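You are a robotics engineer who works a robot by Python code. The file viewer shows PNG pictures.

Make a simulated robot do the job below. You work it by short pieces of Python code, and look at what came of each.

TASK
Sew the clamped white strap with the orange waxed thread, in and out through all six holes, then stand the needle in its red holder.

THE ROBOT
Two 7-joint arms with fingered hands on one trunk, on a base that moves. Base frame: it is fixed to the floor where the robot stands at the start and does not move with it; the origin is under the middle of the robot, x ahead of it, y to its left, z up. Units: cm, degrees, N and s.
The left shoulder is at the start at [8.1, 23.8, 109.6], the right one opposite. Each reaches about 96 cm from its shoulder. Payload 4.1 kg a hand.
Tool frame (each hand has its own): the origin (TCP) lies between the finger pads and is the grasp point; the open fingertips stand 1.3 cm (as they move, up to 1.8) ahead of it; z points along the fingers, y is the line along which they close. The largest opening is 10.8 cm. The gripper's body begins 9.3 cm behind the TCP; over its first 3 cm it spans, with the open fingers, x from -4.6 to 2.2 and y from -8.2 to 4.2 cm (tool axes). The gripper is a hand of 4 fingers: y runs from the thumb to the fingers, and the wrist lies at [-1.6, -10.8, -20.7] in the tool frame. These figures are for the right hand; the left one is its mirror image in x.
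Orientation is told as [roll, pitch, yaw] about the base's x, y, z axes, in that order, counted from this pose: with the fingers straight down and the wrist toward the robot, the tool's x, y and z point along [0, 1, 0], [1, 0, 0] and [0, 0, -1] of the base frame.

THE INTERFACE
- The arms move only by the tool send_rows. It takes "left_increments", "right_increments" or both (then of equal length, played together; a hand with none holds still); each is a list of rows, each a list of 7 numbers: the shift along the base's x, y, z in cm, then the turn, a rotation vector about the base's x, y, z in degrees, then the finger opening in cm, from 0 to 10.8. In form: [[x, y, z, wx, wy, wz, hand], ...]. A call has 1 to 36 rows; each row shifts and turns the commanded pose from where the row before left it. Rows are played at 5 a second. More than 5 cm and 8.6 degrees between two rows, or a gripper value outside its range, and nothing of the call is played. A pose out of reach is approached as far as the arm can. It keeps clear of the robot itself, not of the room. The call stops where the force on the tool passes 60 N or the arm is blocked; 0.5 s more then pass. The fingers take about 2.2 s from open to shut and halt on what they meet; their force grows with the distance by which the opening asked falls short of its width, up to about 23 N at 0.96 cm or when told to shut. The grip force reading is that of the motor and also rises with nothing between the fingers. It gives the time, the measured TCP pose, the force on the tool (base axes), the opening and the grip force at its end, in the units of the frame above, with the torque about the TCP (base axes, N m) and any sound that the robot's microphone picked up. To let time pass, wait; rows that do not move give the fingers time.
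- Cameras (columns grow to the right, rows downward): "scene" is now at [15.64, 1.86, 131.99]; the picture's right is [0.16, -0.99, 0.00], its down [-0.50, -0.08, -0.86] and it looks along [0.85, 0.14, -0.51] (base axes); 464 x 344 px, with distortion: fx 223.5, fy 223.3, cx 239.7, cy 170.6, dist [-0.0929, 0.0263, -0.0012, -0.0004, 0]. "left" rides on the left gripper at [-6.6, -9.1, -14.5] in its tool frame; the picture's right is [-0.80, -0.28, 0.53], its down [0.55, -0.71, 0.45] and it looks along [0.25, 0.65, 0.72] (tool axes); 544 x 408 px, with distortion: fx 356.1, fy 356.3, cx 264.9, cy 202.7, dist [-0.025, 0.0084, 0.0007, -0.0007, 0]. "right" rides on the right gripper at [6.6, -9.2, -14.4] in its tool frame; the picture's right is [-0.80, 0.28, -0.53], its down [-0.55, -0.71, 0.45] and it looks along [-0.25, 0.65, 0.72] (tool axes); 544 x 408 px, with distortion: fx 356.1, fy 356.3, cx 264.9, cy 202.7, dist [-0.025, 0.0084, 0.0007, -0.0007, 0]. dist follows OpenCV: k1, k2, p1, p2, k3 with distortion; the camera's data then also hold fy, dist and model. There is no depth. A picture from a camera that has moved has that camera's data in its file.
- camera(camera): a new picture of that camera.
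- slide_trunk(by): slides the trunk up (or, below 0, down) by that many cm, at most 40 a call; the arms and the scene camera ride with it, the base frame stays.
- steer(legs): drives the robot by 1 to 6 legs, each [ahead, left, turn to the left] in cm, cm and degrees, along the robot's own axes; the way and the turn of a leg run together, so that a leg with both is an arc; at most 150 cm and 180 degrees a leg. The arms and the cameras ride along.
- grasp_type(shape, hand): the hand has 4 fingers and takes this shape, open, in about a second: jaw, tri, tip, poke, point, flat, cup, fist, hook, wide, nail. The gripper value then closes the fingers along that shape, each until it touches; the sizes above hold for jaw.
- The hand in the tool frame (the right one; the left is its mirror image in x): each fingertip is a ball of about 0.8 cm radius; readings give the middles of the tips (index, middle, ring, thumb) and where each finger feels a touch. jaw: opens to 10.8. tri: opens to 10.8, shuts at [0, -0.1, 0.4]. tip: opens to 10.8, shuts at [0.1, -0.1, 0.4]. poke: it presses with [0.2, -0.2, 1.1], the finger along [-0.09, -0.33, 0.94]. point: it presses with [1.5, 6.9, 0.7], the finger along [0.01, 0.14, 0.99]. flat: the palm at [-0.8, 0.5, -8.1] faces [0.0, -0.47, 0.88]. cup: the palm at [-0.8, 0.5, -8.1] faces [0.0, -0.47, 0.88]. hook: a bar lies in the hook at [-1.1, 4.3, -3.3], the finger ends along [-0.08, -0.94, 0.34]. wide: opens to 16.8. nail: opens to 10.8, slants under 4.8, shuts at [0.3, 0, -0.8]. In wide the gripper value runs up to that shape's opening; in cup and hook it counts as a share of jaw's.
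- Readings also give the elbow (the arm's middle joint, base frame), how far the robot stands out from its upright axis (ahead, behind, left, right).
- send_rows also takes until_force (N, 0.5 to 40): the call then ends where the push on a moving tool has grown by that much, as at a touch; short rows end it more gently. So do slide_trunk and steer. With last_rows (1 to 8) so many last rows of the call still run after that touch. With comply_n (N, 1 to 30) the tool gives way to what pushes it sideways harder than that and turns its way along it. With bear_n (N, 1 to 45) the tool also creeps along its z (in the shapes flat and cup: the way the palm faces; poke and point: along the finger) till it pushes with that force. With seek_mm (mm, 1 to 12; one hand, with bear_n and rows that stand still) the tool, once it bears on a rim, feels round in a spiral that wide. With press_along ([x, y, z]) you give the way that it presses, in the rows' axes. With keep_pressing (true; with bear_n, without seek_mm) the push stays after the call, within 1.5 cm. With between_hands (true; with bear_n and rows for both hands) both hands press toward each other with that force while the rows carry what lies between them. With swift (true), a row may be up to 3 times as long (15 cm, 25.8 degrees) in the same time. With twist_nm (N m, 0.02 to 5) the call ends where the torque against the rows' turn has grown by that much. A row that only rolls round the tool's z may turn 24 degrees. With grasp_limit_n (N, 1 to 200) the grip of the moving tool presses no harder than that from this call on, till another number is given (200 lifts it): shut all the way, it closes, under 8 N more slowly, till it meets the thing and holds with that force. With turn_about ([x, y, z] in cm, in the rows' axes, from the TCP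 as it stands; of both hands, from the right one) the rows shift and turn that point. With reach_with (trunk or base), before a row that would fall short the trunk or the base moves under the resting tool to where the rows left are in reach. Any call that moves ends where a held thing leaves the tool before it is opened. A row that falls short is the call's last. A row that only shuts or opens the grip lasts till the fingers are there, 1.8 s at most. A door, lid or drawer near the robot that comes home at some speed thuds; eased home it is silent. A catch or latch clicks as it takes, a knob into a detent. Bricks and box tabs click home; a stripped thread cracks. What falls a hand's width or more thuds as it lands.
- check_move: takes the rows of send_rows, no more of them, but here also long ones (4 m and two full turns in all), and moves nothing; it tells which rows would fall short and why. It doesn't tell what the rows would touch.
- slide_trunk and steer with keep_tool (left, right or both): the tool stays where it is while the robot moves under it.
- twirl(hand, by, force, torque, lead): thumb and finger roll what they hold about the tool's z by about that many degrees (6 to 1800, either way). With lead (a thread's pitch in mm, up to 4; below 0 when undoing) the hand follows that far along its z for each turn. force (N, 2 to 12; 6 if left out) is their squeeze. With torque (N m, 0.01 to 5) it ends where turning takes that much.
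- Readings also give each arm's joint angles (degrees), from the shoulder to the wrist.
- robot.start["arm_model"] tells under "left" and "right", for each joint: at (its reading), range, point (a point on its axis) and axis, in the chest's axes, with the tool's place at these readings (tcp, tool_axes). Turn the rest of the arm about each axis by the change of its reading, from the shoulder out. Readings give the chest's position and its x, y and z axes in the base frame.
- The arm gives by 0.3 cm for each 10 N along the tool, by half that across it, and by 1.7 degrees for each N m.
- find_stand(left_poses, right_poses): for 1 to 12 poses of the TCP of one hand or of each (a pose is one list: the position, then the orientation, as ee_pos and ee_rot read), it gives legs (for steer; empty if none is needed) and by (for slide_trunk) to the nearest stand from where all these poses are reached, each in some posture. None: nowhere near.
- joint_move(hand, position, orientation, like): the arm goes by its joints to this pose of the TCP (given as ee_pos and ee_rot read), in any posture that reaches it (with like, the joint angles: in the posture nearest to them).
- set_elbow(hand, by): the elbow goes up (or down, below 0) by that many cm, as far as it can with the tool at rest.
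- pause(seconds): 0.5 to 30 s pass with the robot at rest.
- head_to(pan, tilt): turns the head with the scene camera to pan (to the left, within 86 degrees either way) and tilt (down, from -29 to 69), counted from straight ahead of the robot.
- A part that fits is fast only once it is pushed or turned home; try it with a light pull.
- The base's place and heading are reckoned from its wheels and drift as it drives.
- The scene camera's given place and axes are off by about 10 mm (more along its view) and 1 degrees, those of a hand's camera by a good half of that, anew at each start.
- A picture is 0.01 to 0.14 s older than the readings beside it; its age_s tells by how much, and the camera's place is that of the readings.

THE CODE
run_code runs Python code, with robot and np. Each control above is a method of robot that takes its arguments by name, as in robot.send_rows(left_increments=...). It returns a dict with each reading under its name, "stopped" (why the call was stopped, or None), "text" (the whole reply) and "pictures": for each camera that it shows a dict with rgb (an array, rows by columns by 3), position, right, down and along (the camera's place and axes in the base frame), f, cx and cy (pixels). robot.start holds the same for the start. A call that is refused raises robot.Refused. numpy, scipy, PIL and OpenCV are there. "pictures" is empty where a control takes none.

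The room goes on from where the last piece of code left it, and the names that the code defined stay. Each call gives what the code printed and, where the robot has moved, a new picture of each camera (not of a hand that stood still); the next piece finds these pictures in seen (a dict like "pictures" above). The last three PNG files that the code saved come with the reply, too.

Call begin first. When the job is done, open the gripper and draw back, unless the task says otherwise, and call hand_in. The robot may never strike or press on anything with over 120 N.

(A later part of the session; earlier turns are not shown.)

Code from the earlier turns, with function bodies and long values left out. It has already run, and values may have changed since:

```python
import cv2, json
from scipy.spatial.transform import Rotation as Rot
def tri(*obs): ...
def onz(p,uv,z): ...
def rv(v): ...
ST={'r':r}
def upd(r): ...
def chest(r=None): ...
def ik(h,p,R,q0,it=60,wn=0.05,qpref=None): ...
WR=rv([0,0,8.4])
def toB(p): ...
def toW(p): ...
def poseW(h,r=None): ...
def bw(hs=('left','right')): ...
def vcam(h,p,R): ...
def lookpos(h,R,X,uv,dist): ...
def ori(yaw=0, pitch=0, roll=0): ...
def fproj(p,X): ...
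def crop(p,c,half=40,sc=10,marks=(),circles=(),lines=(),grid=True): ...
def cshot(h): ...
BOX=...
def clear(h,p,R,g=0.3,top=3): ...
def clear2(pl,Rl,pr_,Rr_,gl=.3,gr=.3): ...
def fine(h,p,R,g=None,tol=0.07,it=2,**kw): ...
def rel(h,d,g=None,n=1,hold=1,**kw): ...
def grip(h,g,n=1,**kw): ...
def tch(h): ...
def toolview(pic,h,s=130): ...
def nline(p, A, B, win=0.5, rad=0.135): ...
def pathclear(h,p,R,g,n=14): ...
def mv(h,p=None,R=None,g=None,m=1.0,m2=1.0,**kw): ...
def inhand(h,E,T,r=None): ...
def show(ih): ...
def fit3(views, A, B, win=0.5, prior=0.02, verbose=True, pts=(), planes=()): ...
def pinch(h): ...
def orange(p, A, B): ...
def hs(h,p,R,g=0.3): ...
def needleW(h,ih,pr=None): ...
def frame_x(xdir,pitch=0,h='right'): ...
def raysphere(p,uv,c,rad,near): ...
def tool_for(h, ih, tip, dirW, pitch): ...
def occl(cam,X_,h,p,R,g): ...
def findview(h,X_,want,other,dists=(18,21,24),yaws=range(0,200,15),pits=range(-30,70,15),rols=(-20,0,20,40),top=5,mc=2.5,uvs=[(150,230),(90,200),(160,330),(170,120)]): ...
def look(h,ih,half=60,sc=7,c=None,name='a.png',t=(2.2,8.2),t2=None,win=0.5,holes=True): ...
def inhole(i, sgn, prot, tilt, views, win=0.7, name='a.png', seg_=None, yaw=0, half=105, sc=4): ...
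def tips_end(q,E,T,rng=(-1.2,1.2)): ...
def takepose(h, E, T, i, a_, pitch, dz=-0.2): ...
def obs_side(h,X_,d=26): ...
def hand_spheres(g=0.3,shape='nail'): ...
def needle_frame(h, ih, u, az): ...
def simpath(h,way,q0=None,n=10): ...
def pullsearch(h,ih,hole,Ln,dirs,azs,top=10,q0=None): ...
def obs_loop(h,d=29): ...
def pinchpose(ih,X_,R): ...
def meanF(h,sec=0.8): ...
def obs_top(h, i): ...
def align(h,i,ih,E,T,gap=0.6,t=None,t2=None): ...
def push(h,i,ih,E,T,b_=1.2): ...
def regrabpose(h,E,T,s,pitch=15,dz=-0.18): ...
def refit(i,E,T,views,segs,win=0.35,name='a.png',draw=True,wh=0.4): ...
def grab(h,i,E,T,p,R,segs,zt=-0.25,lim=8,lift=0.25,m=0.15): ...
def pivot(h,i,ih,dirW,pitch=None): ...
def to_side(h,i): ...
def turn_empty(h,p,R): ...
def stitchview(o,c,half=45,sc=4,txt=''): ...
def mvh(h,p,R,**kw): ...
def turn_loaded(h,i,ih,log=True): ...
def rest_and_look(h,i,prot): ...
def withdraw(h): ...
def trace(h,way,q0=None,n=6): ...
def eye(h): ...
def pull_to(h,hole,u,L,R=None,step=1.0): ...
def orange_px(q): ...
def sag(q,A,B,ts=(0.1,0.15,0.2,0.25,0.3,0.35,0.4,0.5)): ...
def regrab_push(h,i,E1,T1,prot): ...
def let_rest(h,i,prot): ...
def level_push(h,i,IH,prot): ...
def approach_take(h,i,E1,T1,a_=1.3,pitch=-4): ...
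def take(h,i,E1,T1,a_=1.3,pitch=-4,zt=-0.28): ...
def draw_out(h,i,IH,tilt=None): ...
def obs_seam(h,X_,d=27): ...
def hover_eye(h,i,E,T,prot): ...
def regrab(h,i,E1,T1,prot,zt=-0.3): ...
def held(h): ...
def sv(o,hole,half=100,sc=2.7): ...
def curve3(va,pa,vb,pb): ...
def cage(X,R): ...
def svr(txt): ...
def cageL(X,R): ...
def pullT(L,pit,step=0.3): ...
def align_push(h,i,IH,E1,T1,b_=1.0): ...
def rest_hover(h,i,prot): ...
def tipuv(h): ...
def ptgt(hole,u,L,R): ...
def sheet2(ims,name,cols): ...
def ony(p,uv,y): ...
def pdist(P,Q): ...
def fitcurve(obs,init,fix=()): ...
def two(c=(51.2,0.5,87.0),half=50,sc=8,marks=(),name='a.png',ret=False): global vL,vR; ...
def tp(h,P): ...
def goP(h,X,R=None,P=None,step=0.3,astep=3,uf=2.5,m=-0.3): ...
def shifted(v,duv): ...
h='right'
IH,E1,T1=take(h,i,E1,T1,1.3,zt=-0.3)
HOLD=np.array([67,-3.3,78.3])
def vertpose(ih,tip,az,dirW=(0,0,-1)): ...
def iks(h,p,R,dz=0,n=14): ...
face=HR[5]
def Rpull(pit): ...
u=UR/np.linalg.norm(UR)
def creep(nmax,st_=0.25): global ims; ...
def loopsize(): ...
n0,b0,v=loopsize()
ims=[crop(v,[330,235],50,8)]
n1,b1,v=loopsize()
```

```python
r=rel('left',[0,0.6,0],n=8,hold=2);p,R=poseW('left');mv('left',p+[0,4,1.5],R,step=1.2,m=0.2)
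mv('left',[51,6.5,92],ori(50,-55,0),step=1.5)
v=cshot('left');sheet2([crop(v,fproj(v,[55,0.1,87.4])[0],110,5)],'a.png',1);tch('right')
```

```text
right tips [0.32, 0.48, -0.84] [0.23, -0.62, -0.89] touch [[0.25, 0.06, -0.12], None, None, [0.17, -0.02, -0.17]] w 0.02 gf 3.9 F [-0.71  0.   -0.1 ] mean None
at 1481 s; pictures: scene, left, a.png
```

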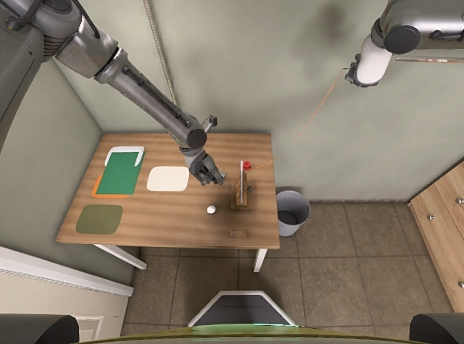

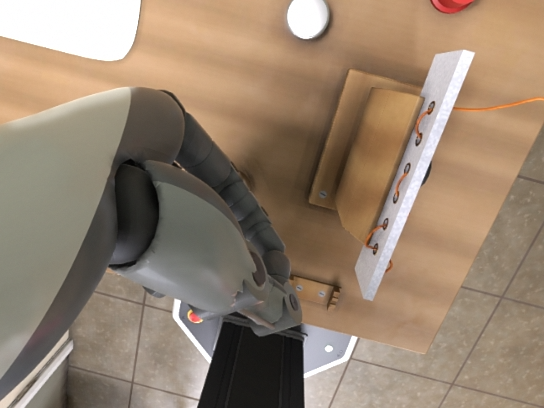

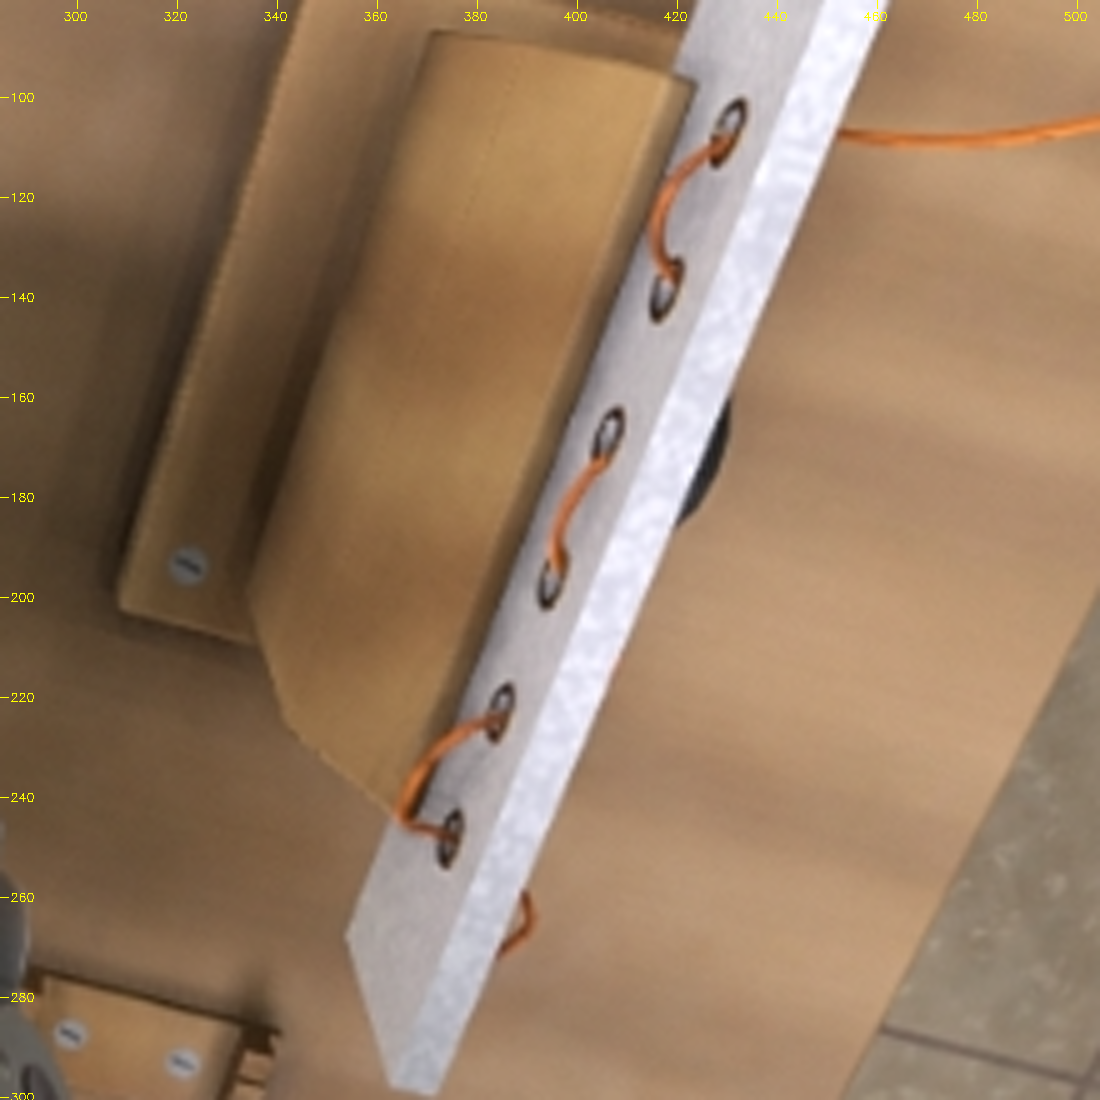

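```python
Ra=ori(50,-55,0);pa=lookpos('left',Ra,HOLD,(400,200),24);Rb=ori(-45,25,-5);pb=lookpos('left',Rb,HOLD,(380,215),26);Rc_=ori(-15,-30,-20);pc_=lookpos('left',Rc_,HOLD,(390,220),25)
for p_,R_ in ((pa,Ra),(pb,Rb),(pc_,Rc_)): print(p_,clear('left',p_,R_,0.3,2),vcam('left',p_,R_)['position'])
mv('left',[56,9,93],Ra,step=2);mv('left',pa,Ra,step=2);hA=cshot('left')
mv('left',pa+[-3,4,5],ori(15,-40,-10),step=2);mv('left',pc_+[0,3,2],Rc_,step=2);hC=cshot('left')
mv('left',[60,12,95],ori(-25,0,-12),step=2);mv('left',pb,Rb,step=2);hB=cshot('left')
sheet2([crop(v,fproj(v,HOLD)[0],30,9,marks=[HOLD]) for v in (hA,hC,hB)],'a.png',3)
```

```text
[62.98  4.18 84.31] [(2.47, 'strap'), (2.96, 'clampM')] [ 72.3    5.07 100.16]
[66.86  6.42 83.13] [(4.64, 'w2'), (5.76, 'strap')] [52.59 12.58 93.  ]
[70.34  5.08 83.35] [(6.58, 'table'), (7.25, 'w2')] [ 69.64   4.96 101.75]
at 1496 s; pictures: scene, left, a.png
```

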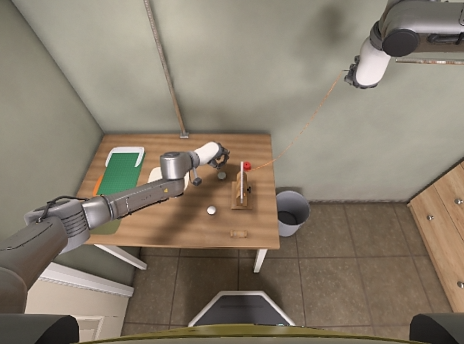

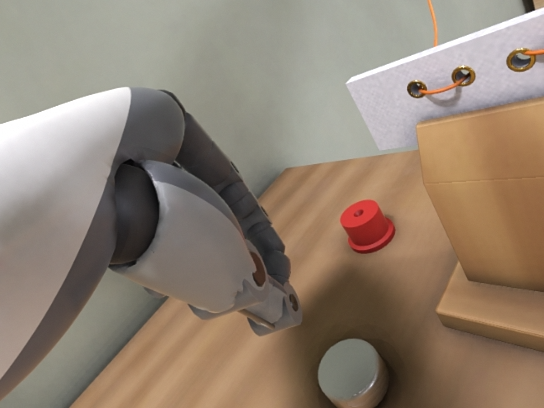

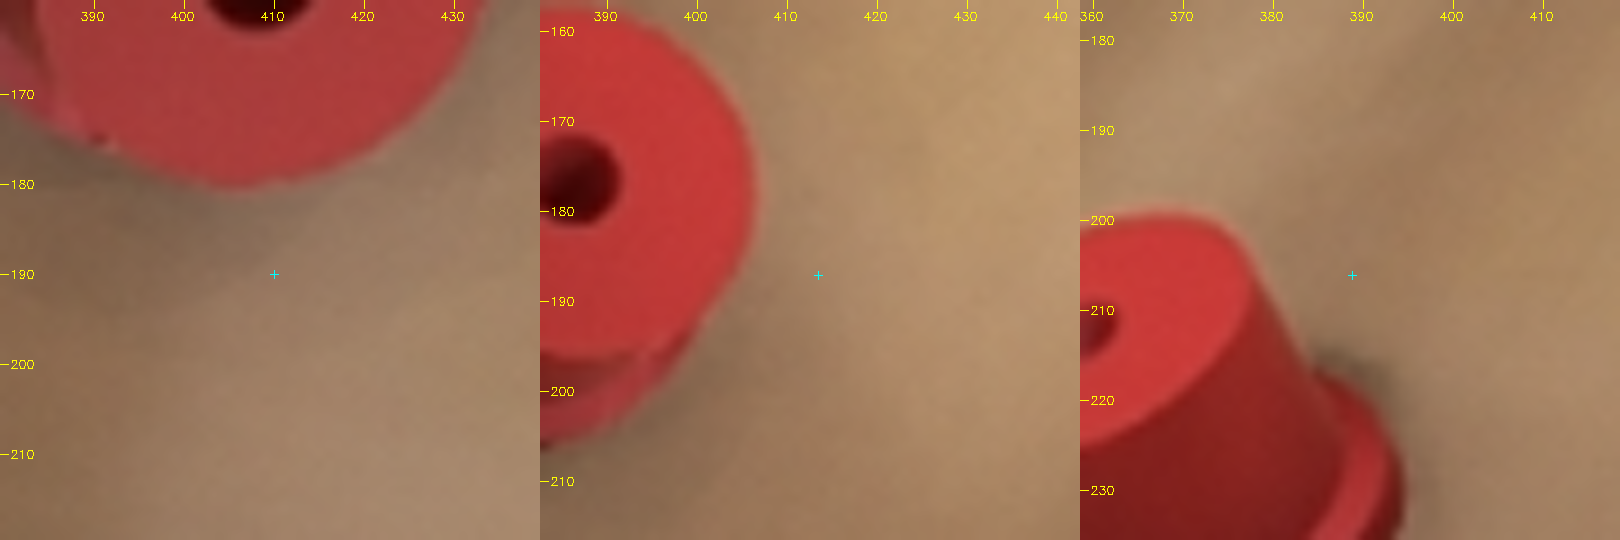

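```python
def holeuv(v,uv0,r=9):
    x0,y0=int(uv0[0]-r),int(uv0[1]-r);im=v['rgb'][y0:y0+2*r+1,x0:x0+2*r+1].astype(float);R_=im[...,0];top=np.percentile(R_,75)
    m=R_<top*0.8;yy,xx=np.nonzero(m);return np.array([xx.mean()+x0,yy.mean()+y0]),m.sum()
obs=[]
for v,uv0,r_ in ((hA,(408,157),9),(hC,(386,176),8),(hB,(359,212),6)):
    uv,n_=holeuv(v,uv0,r_);print(uv,n_);obs.append((v,uv))
HOLD,res_=tri(*obs);print(HOLD,res_)
for v,uv in obs: print(onz(v,uv,HOLD[2]))
s0=robot.start['pictures']['scene'];print(s0['position'],s0['along'])
im=s0['rgb'].astype(int);m=(im[...,0]>130)&(im[...,0]>2.2*im[...,1])&(im[...,0]>2.2*im[...,2]);n_,lab,st,cen=cv2.connectedComponentsWithStats(m.astype(np.uint8));print([(c.round(1),s[4]) for c,s in zip(cen[1:],st[1:]) if s[4]>4])
sheet2([crop(v,fproj(v,HOLD)[0],34,8,marks=[HOLD]) for v in (hA,hC,hB)],'a.png',3)
```

```text
[408.68 156.81] 136
[386.24 176.55] 87
[358.45 212.95] 38
[68.99 -2.44 78.47] [0.02, 0.04, 0.02]
[69.   -2.43 78.47]
[68.95 -2.47 78.47]
[68.99 -2.41 78.47]
[ 15.64   1.86 131.99] [ 0.85  0.14 -0.51]
[(array([208.6, 190. ]), np.int32(40))]
at 1496 s; pictures: a.png
```

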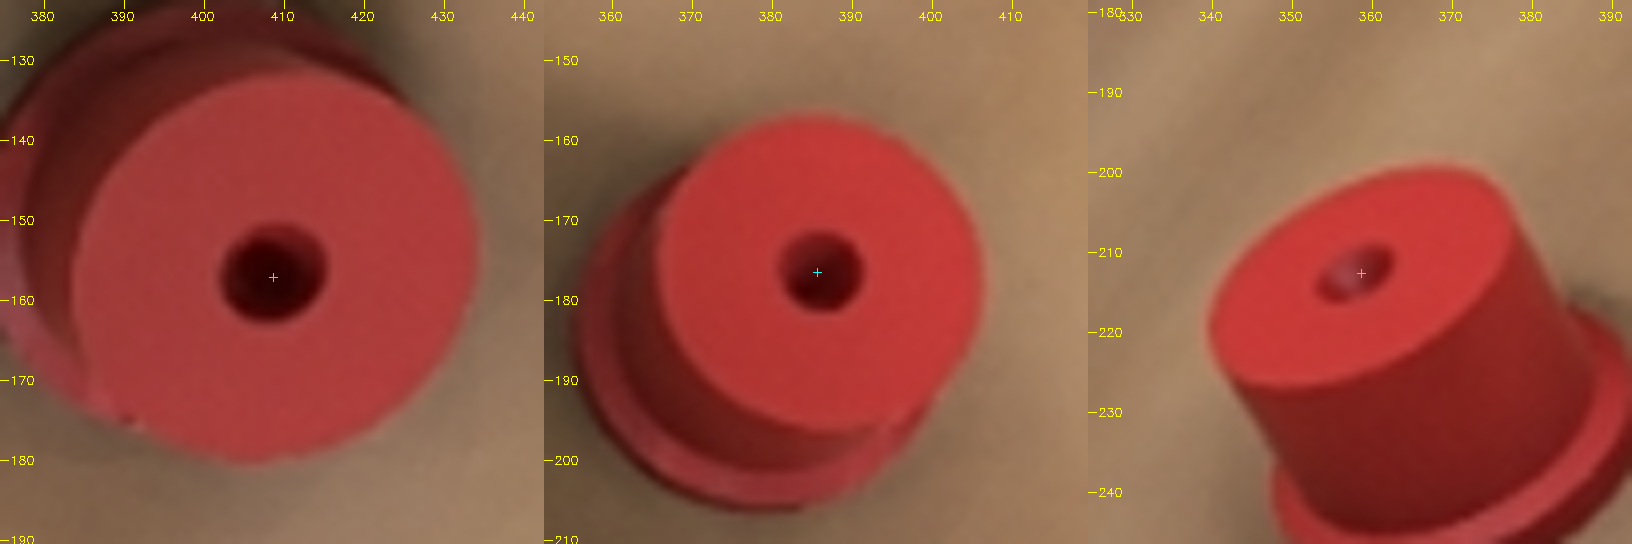

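```python
BOX['holder']=([67.2,-4.25,76],[70.8,-0.65,78.5])
print(chest()[0],IH)
for az in (45,55,65):
    p,R=vertpose(IH,HOLD-[0,0,1.6],az);print(az,p,clear('right',p,R,0.3,4),'open',clear('right',p,R,2.0,2),'cam',vcam('right',p,R)['position'])
    for dz in (-15,-25,-32):
        print('  ',dz,iks('right',p,R,dz,8)[:1])
def traceZ(h,way,dz,q0=None,start=None,n=6):
    c,Rc=chest();c=c+[0,0,dz];q=np.array(ST['r'][h+'_joint angles'] if q0 is None else q0);p0,R0_=start or poseW(h)
    for p1,R1 in way:
        p1=np.array(p1,float);w=Rot.from_matrix(R1@R0_.T).as_rotvec(degrees=True);mm=99;ee=0;q6=[]
        for t in np.linspace(0,1,n+1)[1:]:
            p=p0+(p1-p0)*t;R=rv(w*t)@R0_
            q,e,m,pts=ik(h,Rc.T@(toB(p)-c),Rc.T@WR@R,q,it=20,wn=0.03);mm=min(mm,m);ee=max(ee,e);q6.append(round(q[5]))
        print(p1.round(),'q',q.round(),'margin',round(mm),'err',round(ee,2),'q6',q6,'el',toW(Rc@pts[3]+c).round(),clear(h,p1,R1,0.3,1))
        p0,R0_=p1,R1
    return q
W1=[(np.array([74,-14,112.]),Rpull(-60)),(np.array([77,-7,100.]),Rpull(-62))]
q=traceZ('right',W1,0)
q=traceZ('right',[W1[-1]],-28,q0=q,start=W1[-1])
pv,Rv=vertpose(IH,[75,1,87],40);ph,Rh=vertpose(IH,HOLD+[0,0,2],55)
Rmid=rv([45,0,0])@Rpull(-62)
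q=traceZ('right',[(np.array([77,-4,94.]),Rmid),(pv,Rv),(ph,Rh),vertpose(IH,HOLD-[0,0,1.6],55)],-28,q0=q,start=W1[-1])
```

```text
[ 19.82  19.35 136.68] {'c': array([ 0.26, -0.12, -0.25]), 'd': array([ 0.99, -0.03,  0.14]), 's': 4.230909450290184, 'ang': 8.187600065390876, 'yaw': -1.6250731517660548}
45 [69.11 -2.16 81.33] [(0.76, 'clamp'), (1.2, 'clampM'), (1.76, 'strap'), (1.8, 'holder')] open [(0.53, 'clamp'), (0.93, 'clampM')] cam [ 64.62 -19.29  76.66]
   -15 [(np.float64(0.0), 58, [49.0, 35.0, -85.0, 63.0, 12.0, 47.0, -40.0], [37.0, -40.0, 102.0])]
   -25 [(np.float64(0.0), 66, [51.0, 43.0, -77.0, 78.0, 3.0, 38.0, -28.0], [37.0, -44.0, 95.0])]
   -32 [(np.float64(0.0), 63, [47.0, 43.0, -60.0, 81.0, -21.0, 39.0, -5.0], [36.0, -44.0, 87.0])]
55 [69.06 -2.14 81.33] [(1.44, 'clamp'), (1.78, 'clampM'), (1.78, 'holder'), (2.32, 'strap')] open [(1.15, 'clamp'), (1.39, 'clampM')] cam [ 67.61 -19.8   76.66]
   -15 [(np.float64(0.0), 46, [57.0, 32.0, -101.0, 52.0, 21.0, 63.0, -42.0], [40.0, -36.0, 104.0])]
   -25 [(np.float64(0.0), 60, [55.0, 40.0, -81.0, 67.0, 0.0, 55.0, -25.0], [39.0, -42.0, 97.0])]
   -32 [(np.float64(0.0), 60, [51.0, 40.0, -61.0, 70.0, -20.0, 55.0, -7.0], [38.0, -42.0, 88.0])]
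65 [69.01 -2.13 81.33] [(1.77, 'holder'), (1.87, 'clamp'), (2.35, 'clampM'), (2.93, 'strap')] open [(1.45, 'clamp'), (1.79, 'holder')] cam [ 70.64 -19.77  76.66]
   -15 [(np.float64(0.0), 23, [57.0, 20.0, -103.0, 25.0, 16.0, 86.0, -35.0], [41.0, -29.0, 102.0])]
   -25 [(np.float64(0.0), 41, [55.0, 33.0, -73.0, 49.0, -13.0, 74.0, -19.0], [40.0, -37.0, 95.0])]
   -32 [(np.float64(0.0), 49, [70.0, 43.0, -97.0, 66.0, 12.0, 66.0, -27.0], [43.0, -41.0, 98.0])]
[ 74. -14. 112.] q [ 81.  47. -87. 104.  63. -69. -99.] margin 29 err 0.0 q6 [-69, -69, -69, -69, -69, -69] el [ 44. -41. 138.] [(13.66, 'back')]
[ 77.  -7. 100.] q [ 73.  30. -90.  86.  52. -63. -97.] margin 42 err 0.0 q6 [-68, -67, -66, -65, -64, -63] el [ 45. -33. 129.] [(10.79, 'back')]
[ 77.  -7. 100.] q [  99.   41.  -84.   95.   80.  -75. -103.] margin 36 err 0.0 q6 [-79, -78, -77, -76, -76, -75] el [ 45. -34. 120.] [(10.79, 'back')]
[77. -4. 94.] q [ 75.  50. -70. 102.  74. -40. -96.] margin 42 err 0.0 q6 [-70, -64, -58, -52, -46, -40] el [ 42. -43. 108.] [(7.52, 'strap')]
[75.  1. 91.] q [  48.   32.  -32.   91.  108.  -42. -132.] margin 40 err 0.0 q6 [-35, -32, -30, -33, -37, -42] el [ 38. -39.  90.] [(3.44, 'strap')]
[69. -2. 85.] q [  37.   21.  -10.   86.  105.  -76. -144.] margin 28 err 0.0 q6 [-49, -55, -61, -67, -71, -76] el [ 34. -34.  82.] [(1.05, 'strap')]
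[69. -2. 81.] q [  35.   17.   -7.   82.  102.  -80. -148.] margin 24 err 0.0 q6 [-77, -78, -78, -79, -79, -80] el [ 33. -32.  81.] [(1.44, 'clamp')]
at 1496 s; pictures: none, as the robot has not moved
```

```python
pb2=lookpos('left',Rb,HOLD+[0,0,2],(400,215),33);print(pb2);mv('left',pb2,Rb,step=2)
ims=[]
for p_,R_ in [(np.array([75,-14,112.]),Rpull(-60)),(np.array([80,-7,101.]),Rpull(-62)),(np.array([80,-6,92.]),Rpull(-62))]:
    mvh(h,p_,R_,step=1.2);tch(h);v=cshot('left');ims.append(crop(v,fproj(v,HOLD+[1,0,5])[0],100,2.7,grid=False))
sheet2(ims,'a.png',3);bw()
```

```text
[66.38 12.22 89.87]
right tips [0.32, 0.48, -0.84] [0.23, -0.62, -0.89] touch [[0.23, 0.14, -0.14], None, None, [0.2, -0.08, -0.06]] w 0.02 gf 3.4 F [ 0.21 -0.64  0.  ] mean None
right tips [0.32, 0.48, -0.84] [0.23, -0.62, -0.89] touch [[0.24, 0.09, -0.19], None, None, [0.21, -0.14, -0.11]] w 0.02 gf 3.5 F [ 0.29  0.56 -0.4 ] mean None
right tips [0.32, 0.48, -0.84] [0.23, -0.62, -0.89] touch [[0.22, 0.09, -0.18], None, None, [0.23, -0.07, -0.1]] w 0.02 gf 3.2 F [ 0.13  0.18 -0.5 ] mean None
t 1509.2 stopped: None
  left [66.34 12.31 89.83] [ -5.4 -25.1 -42.7] F [ 0.42  0.14 -0.5 ] w 0.0 gf 5.1 q [36.8, 46.4, -70.4, 83.0, -14.1, 0.4, 77.2] el [ 30.05  47.56 115.4 ]
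  right [80.05 -5.99 92.03] [ -0.4  61.8 179.6] F [ 0.13  0.18 -0.5 ] w 0.02 gf 3.2 q [69.2, 22.1, -92.9, 68.7, 51.9, -54.3, -101.5] el [ 44.85 -27.73 124.35]
  >> ["right joints allow a turn about the tool's z of: [160.0, -140.0]"]
at 1509 s; pictures: scene, right, left, a.png
```

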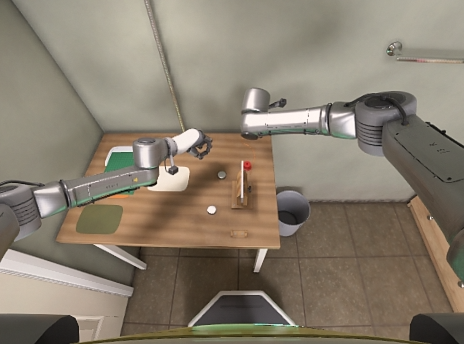

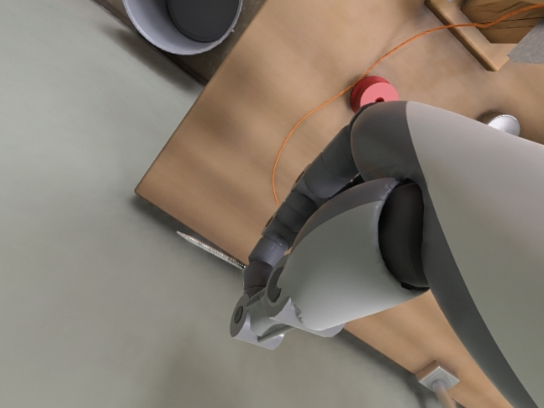

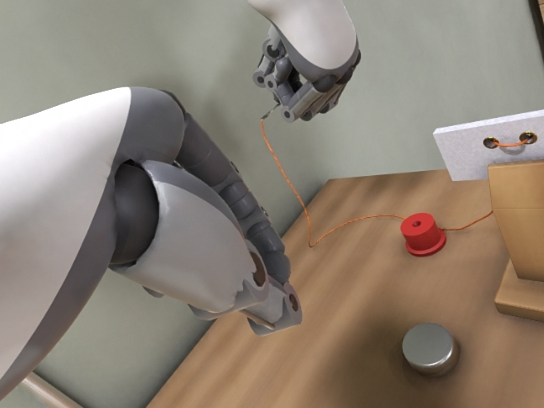

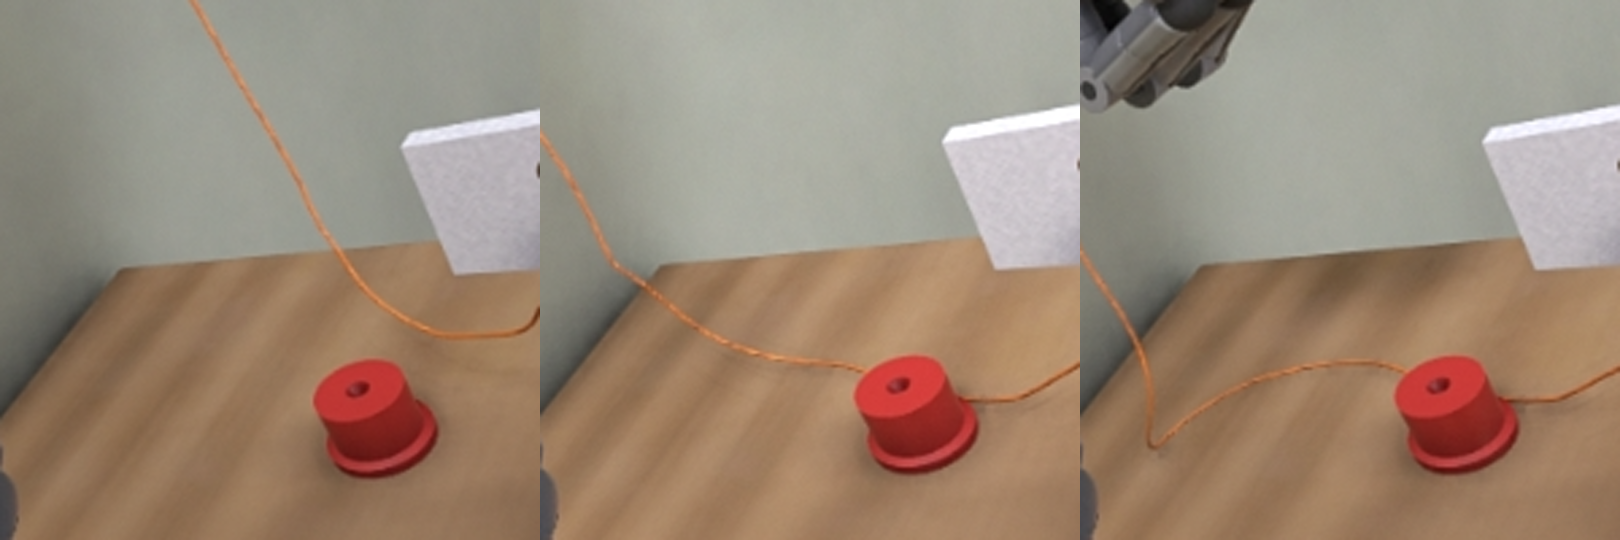

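```python
traceZ('left',[poseW('left')],-22);traceZ('right',[poseW('right')],-22)
r=robot.slide_trunk(by=-22,keep_tool='both');upd(r);print(r['stopped']);bw();tch(h);print(chest()[0])
```

```text
[66. 12. 90.] q [ 65.  66. -87. 109.   7. -11.  82.] margin 35 err 0.0 q6 [-9, -10, -10, -10, -11, -11] el [ 34.  53. 112.] [(11.34, 'strap')]
[80. -6. 92.] q [  86.   34.  -86.   87.   67.  -69. -103.] margin 45 err 0.0 q6 [-70, -70, -69, -69, -69, -69] el [ 47. -32. 116.] [(7.73, 'back')]
None
t 1515.2 stopped: None
  left [66.38 12.4  89.87] [ -5.4 -25.1 -42.7] F [-0.7   0.71  0.  ] w 0.0 gf 4.9 q [66.5, 66.6, -89.1, 108.7, 1.6, -9.8, 87.5] el [ 34.12  52.41 113.74]
  right [79.88 -5.92 92.15] [ -0.5  61.8 179.5] F [-0.12  0.52  0.4 ] w 0.02 gf 3.5 q [85.3, 34.3, -84.9, 87.7, 66.2, -69.8, -102.9] el [ 46.47 -32.25 116.12]
right tips [0.32, 0.48, -0.84] [0.23, -0.62, -0.89] touch [[0.27, 0.09, -0.21], None, None, [0.12, -0.16, -0.16]] w 0.02 gf 3.5 F [-0.12  0.52  0.4 ] mean None
[ 19.75  19.69 114.41]
at 1515 s; pictures: scene
```

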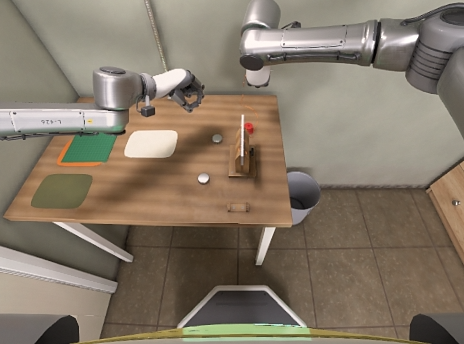

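```python
BOX['chest']=([-15,-30,96],[20,30,148])
pv,Rv=vertpose(IH,[76,2,84.5],42);ph,Rh=vertpose(IH,HOLD+[0,0,2.5],55)
Rmid=rv([45,0,0])@Rpull(-62)
way=[(np.array([79,-2,91.]),Rmid),(pv,Rv),(ph,Rh),vertpose(IH,HOLD-[0,0,1.6],55)]
trace('right',way)
pl_,Rl=poseW('left');print([clear2(pl_,Rl,p_,R_) for p_,R_ in way])
```

```text
[79. -2. 91.] q [  68.   42.  -69.   94.   68.  -37. -100.] margin 50 err 0.0 q6 [-65, -59, -54, -48, -43, -37] el [ 43. -40. 108.] [(6.64, 'strap')]
[76.  2. 89.] q [  46.   26.  -30.   78.  114.  -48. -148.] margin 24 err 0.0 q6 [-32, -29, -30, -35, -41, -48] el [ 38. -35.  93.] [(3.41, 'strap')]
[69. -2. 85.] q [  36.   21.  -13.   80.  108.  -75. -152.] margin 20 err 0.0 q6 [-53, -58, -63, -67, -71, -75] el [ 33. -34.  87.] [(1.05, 'strap')]
[69. -2. 81.] q [  34.   15.   -8.   75.  102.  -80. -157.] margin 15 err 0.0 q6 [-76, -78, -78, -79, -80, -80] el [ 32. -31.  86.] [(1.44, 'clamp')]
[(8.91, (5, 33)), (7.27, (2, 5)), (12.94, (2, 2)), (14.85, (2, 30))]
at 1515 s; pictures: none, as the robot has not moved
```

```python
mvh(h,*way[0],step=1.0,astep=3);tch(h);t1=tipuv(h)
mvh(h,*way[1],step=1.0,astep=3);tch(h);t2=tipuv(h);bw()
E1,T1=needleW(h,IH);v=cshot('left');w=cshot('right')
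sheet2([crop(q,fproj(q,T1)[0],90,4.5,lines=[(E1,T1)],marks=[T1,HOLD]) for q in (v,w)],'a.png',2)
```

```text
right tips [0.32, 0.48, -0.84] [0.23, -0.62, -0.89] touch [[0.28, 0.1, -0.24], None, None, [0.14, -0.15, -0.12]] w 0.02 gf 3.4 F [0.42 0.14 0.  ] mean None
right tips [0.32, 0.48, -0.84] [0.33, -0.42, -0.91] touch [[0.19, 0.06, -0.13], None, None, [0.19, -0.01, -0.07]] w 0.02 gf 3.4 F [0.33 0.15 0.6 ] mean None
t 1525.1 stopped: None
  left [66.37 12.36 89.83] [ -5.4 -25.1 -42.7] F [ 0.51  0.03 -0.1 ] w 0.0 gf 4.8 q [66.6, 66.6, -89.2, 108.8, 1.6, -9.8, 87.5] el [ 33.9   52.66 113.59]
  right [76.13  2.33 89.05] [-82.1  -1.7 131.8] F [0.33 0.15 0.6 ] w 0.02 gf 3.4 q [49.2, 30.7, -38.2, 77.8, 123.8, -42.9, -152.8] el [ 38.81 -37.28  95.6 ]
  >> ["right joints allow a turn about the tool's z of: [150.0, -270.0]"]
at 1525 s; pictures: scene, right, a.png
```

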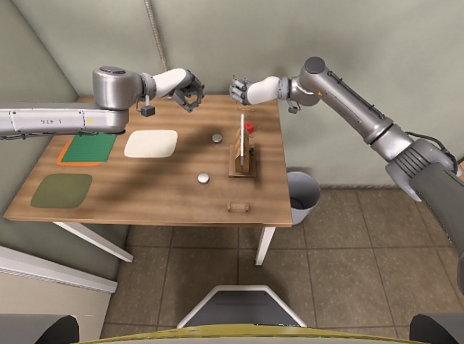

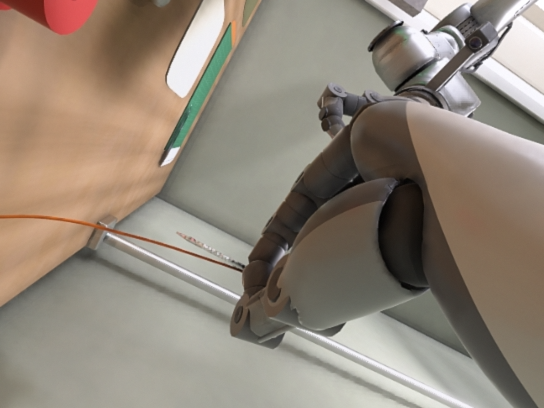

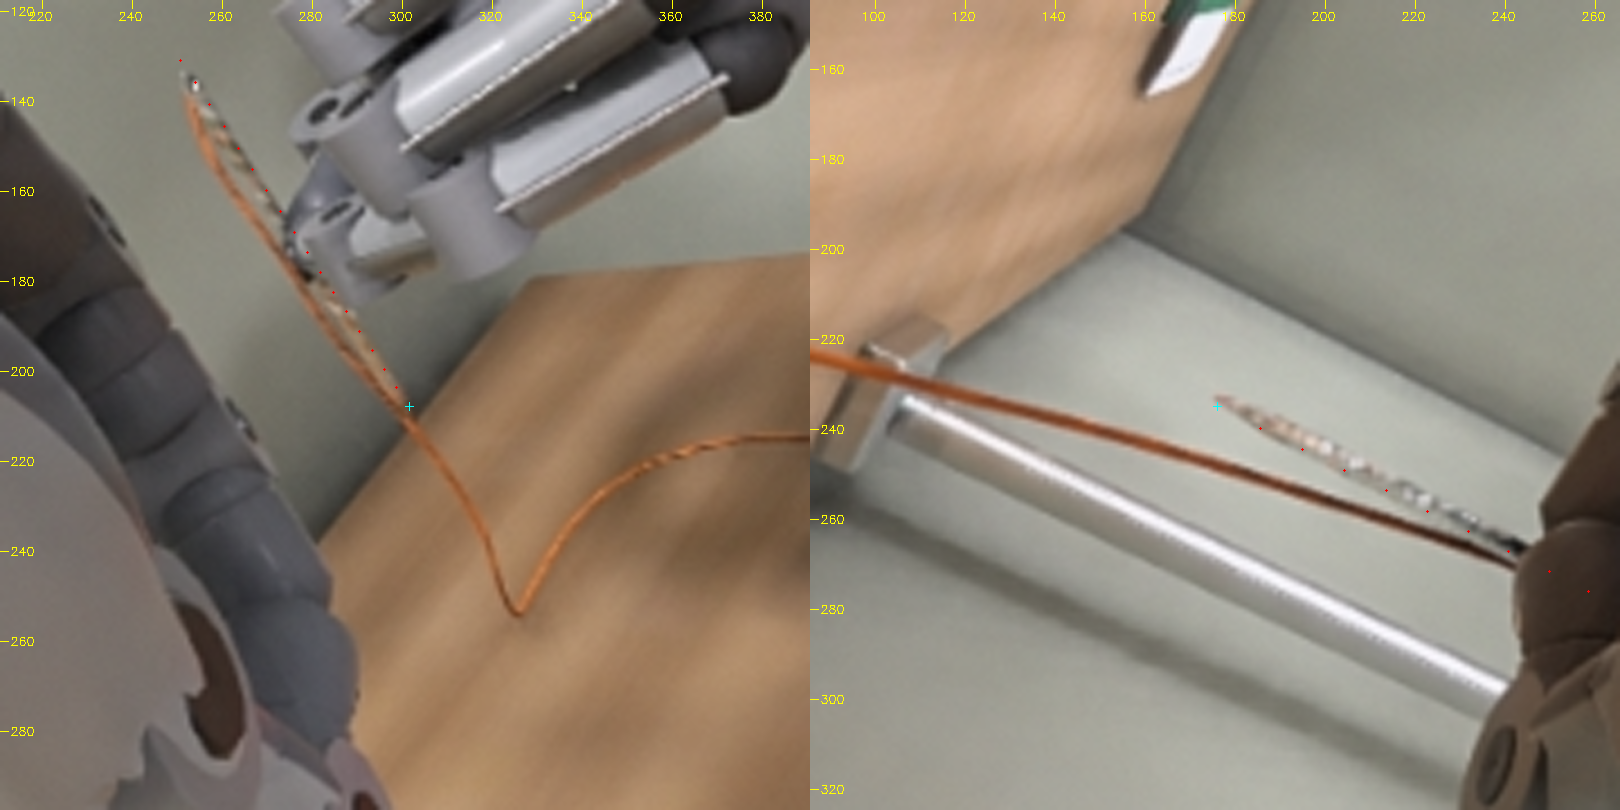

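```python
p_,R_=vertpose(IH,[75,2.5,81.8],45);print(clear(h,p_,R_));mvh(h,p_,R_,step=1.0,astep=3)
ph,Rh=vertpose(IH,HOLD+[0,0,2.0],55);mvh(h,ph,Rh,step=0.8,astep=3,m=0.7);tch(h)
pb3=lookpos('left',Rb,HOLD+[0,0,2],(400,215),27);print(pb3,clear2(pb3,Rb,ph,Rh));mv('left',pb3,Rb,step=1.5)
E1,T1=needleW(h,IH);v=cshot('left');w=cshot('right')
sheet2([crop(q,fproj(q,T1)[0],70,6,lines=[(E1,T1)],marks=[T1,HOLD]) for q in (v,w)],'a.png',2);bw()
```

```text
[(2.55, 'strap'), (3.44, 'table'), (4.8, 'clampT')]
Traceback (most recent call last):
  File "code273", line 2, in <module>
    ph,Rh=vertpose(IH,HOLD+[0,0,2.0],55);mvh(h,ph,Rh,step=0.8,astep=3,m=0.7);tch(h)
                                         ~~~^^^^^^^^^^^^^^^^^^^^^^^^^^^^^^^^
  File "code92", line 3, in mvh
    kw.setdefault('step',1.5);kw.setdefault('astep',4);r=mv(h,p,R,**kw);held(h);return r
                                                         ~~^^^^^^^^^^^^
  File "code34", line 15, in mv
    e,c=pathclear(h,p,R,max(G[h],g or 0));assert e[0]>=m and c>=m2,('clearance',e,c)
                                                 ^^^^^^^^^^^^^^^^^
AssertionError: ('clearance', (0.55, 'strap'), 8.35)
at 1528 s; pictures: scene, right
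```

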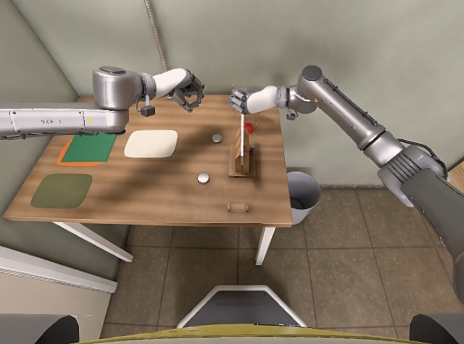

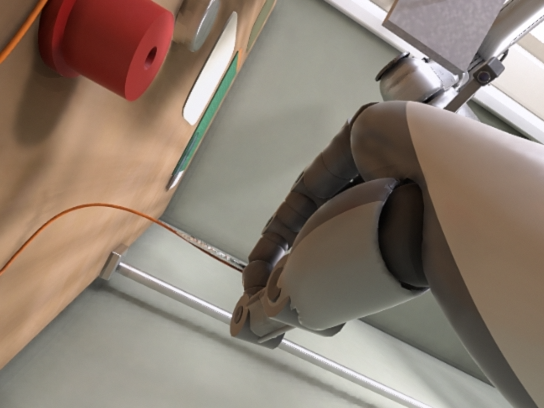

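```python
AZ=60
w1=vertpose(IH,[73.5,-2.5,81.2],55);ph,Rh=vertpose(IH,HOLD+[0,0,2.0],AZ)
trace(h,[w1,(ph,Rh),vertpose(IH,HOLD-[0,0,1.6],AZ)])
mvh(h,*w1,step=0.8,astep=3);mvh(h,ph,Rh,step=0.8,astep=3,m=0.9);tch(h)
pb3=lookpos('left',Rb,HOLD+[0,0,2],(400,215),27);print(pb3,clear2(pb3,Rb,ph,Rh));mv('left',pb3,Rb,step=1.5)
E1,T1=needleW(h,IH);v=cshot('left');w=cshot('right')
sheet2([crop(q,fproj(q,T1)[0],70,6,lines=[(E1,T1)],marks=[T1,HOLD]) for q in (v,w)],'a.png',2);bw()
```

```text
[74. -2. 86.] q [  44.   19.  -12.   66.  108.  -79. -158.] margin 14 err 0.0 q6 [-55, -60, -66, -70, -75, -79] el [ 37. -32.  91.] [(4.01, 'strap')]
[69. -2. 85.] q [  39.   16.   -7.   73.  105.  -86. -155.] margin 15 err 0.0 q6 [-80, -82, -83, -84, -85, -86] el [ 34. -31.  88.] [(1.39, 'strap')]
[69. -2. 81.] q [  38.   15.   -6.   68.  103.  -87. -160.] margin 12 err 0.0 q6 [-86, -86, -86, -87, -87, -87] el [ 34. -30.  87.] [(1.64, 'clamp')]
right tips [0.32, 0.48, -0.84] [0.27, -0.58, -0.87] touch [[0.12, 0.11, -0.17], None, None, [0.19, -0.02, -0.06]] w 0.02 gf 3.7 F [ 0.81 -0.02 -0.9 ] mean None
[69.44  8.43 86.36] (8.83, (2, 0))
t 1536.0 stopped: None
  left [69.43  8.44 86.38] [ -5.3 -25.  -42.9] F [-0.42 -0.14  0.4 ] w 0.0 gf 5.6 q [65.1, 57.6, -88.1, 100.6, 2.0, -10.5, 85.9] el [ 37.04  48.97 109.69]
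  right [68.89 -2.21 84.63] [-81.4  -1.5 149.6] F [-0.88 -0.48  0.1 ] w 0.02 gf 3.2 q [44.3, 31.2, -31.8, 72.8, 128.6, -69.5, -163.2] el [ 36.46 -38.7   93.07]
  >> ["left joints allow a turn about the tool's z of: [320.0, -150.0]"]
at 1536 s; pictures: scene, right, left, a.png
```

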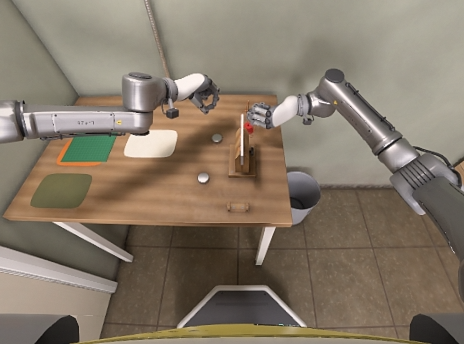

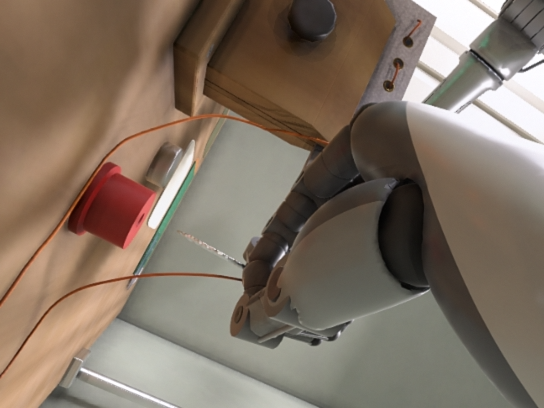

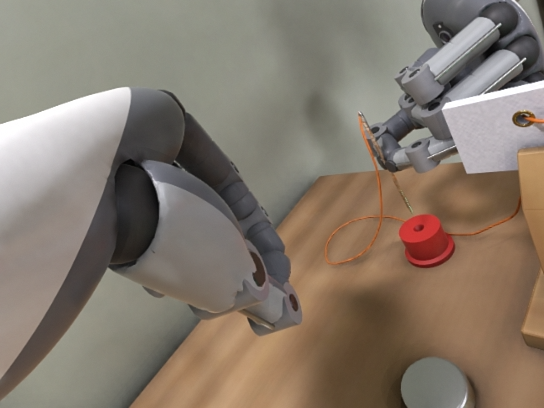

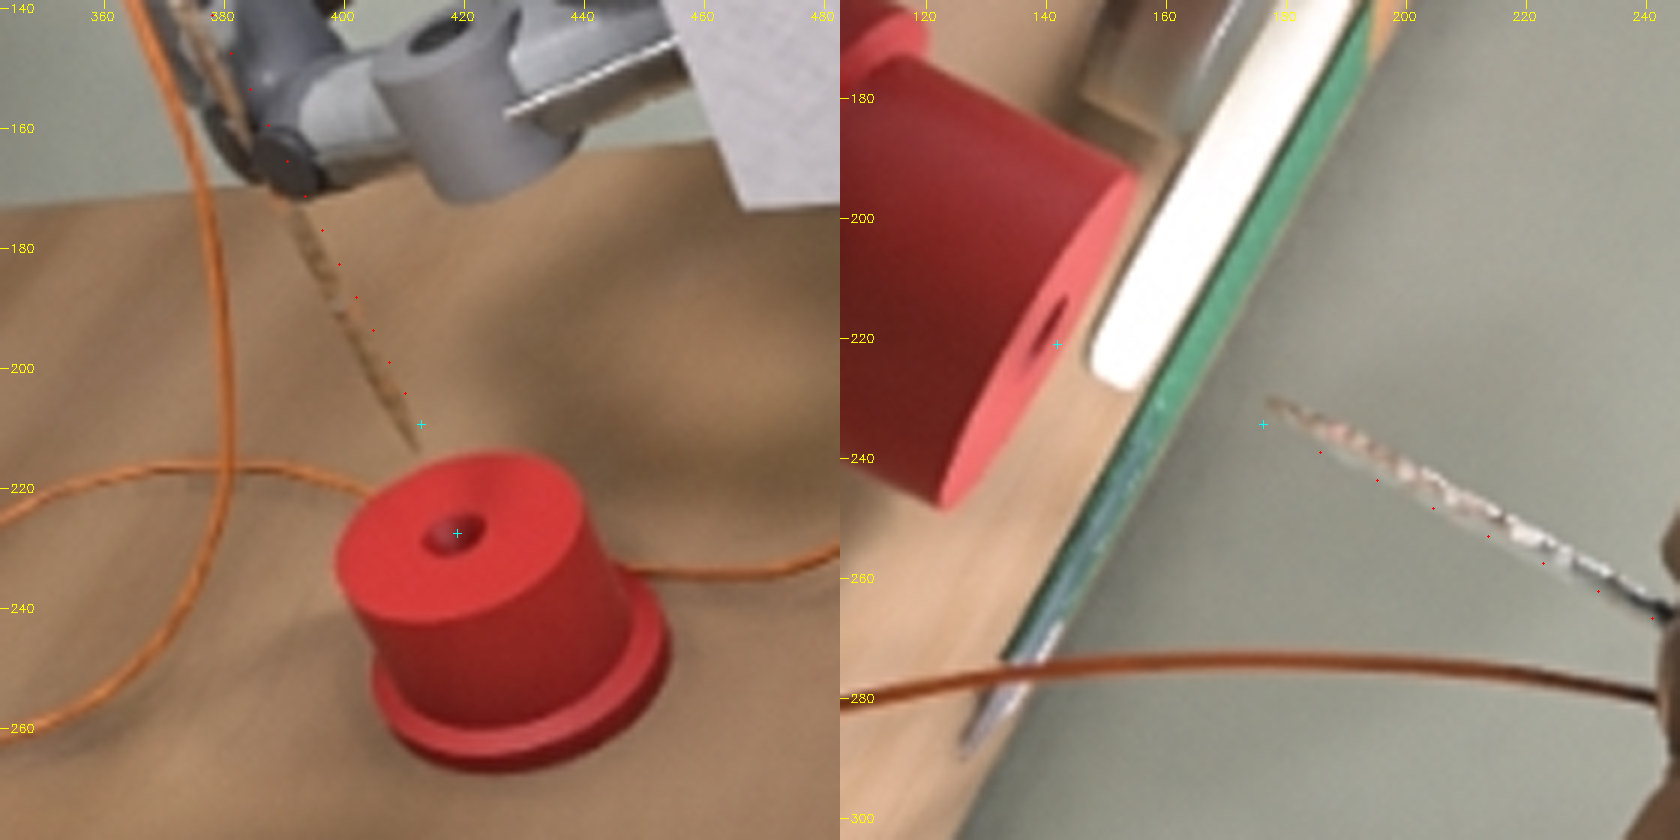

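```python
Tt,r1=tri((v,(412.3,214.0)),(w,(176.3,230.0)));Hh,r2=tri((v,(418.3,227.6)),(w,(140.7,218.3)));print(Tt,r1,Hh,r2,Tt-Hh)
C=curve3(w,[(200,242),(240,263.5)],v,[(412.3,214),(399,189.5),(391.5,174),(384,160)]);print((C[1]-Tt)/np.linalg.norm(C[1]-Tt))
off=Tt-Hh;mvv=np.array([0,0,0.6])-off;print(mvv)
r=rel(h,mvv,n=4,hold=2,until_force=2.5);print(r['stopped']);tch(h);bw()
v=cshot('left');w=cshot('right')
sheet2([crop(q,fproj(q,Hh+[0,0,0.5])[0],35,12) for q in (v,w)],'a.png',2)
```

```text
[68.68 -2.1  80.1 ] [0.04, 0.04] [68.96 -2.43 78.42] [0.08, 0.08] [-0.29  0.33  1.68]
(200, 242) [68.65 -1.98 81.37] [0.0, 0.0]
(240, 263.5) [68.72 -2.06 83.64] [0.0, 0.0]
[0.01 0.01 1.  ]
[ 0.29 -0.33 -1.08]
None
right tips [0.32, 0.48, -0.84] [0.28, -0.49, -0.95] touch [[0.14, 0.16, -0.16], None, None, [0.18, 0.01, -0.12]] w 0.02 gf 3.0 F [0.7 0.6 0.3] mean [ 0.07 -0.2  -0.19]
t 1539.7 stopped: None
  left [69.41  8.45 86.39] [ -5.4 -25.2 -42.6] F [-0.35  0.36 -1.  ] w 0.0 gf 4.9 q [65.1, 57.7, -88.1, 100.6, 1.9, -10.6, 86.0] el [ 37.04  48.97 109.69]
  right [69.32 -2.48 83.77] [-81.5  -1.5 149.6] F [0.7 0.6 0.3] w 0.02 gf 3.0 q [43.7, 29.6, -29.8, 70.6, 126.8, -71.6, -164.0] el [ 36.32 -37.93  92.57]
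  >> ["right joints allow a turn about the tool's z of: [180.0, -30.0]"]
at 1540 s; pictures: scene, right, a.png
```

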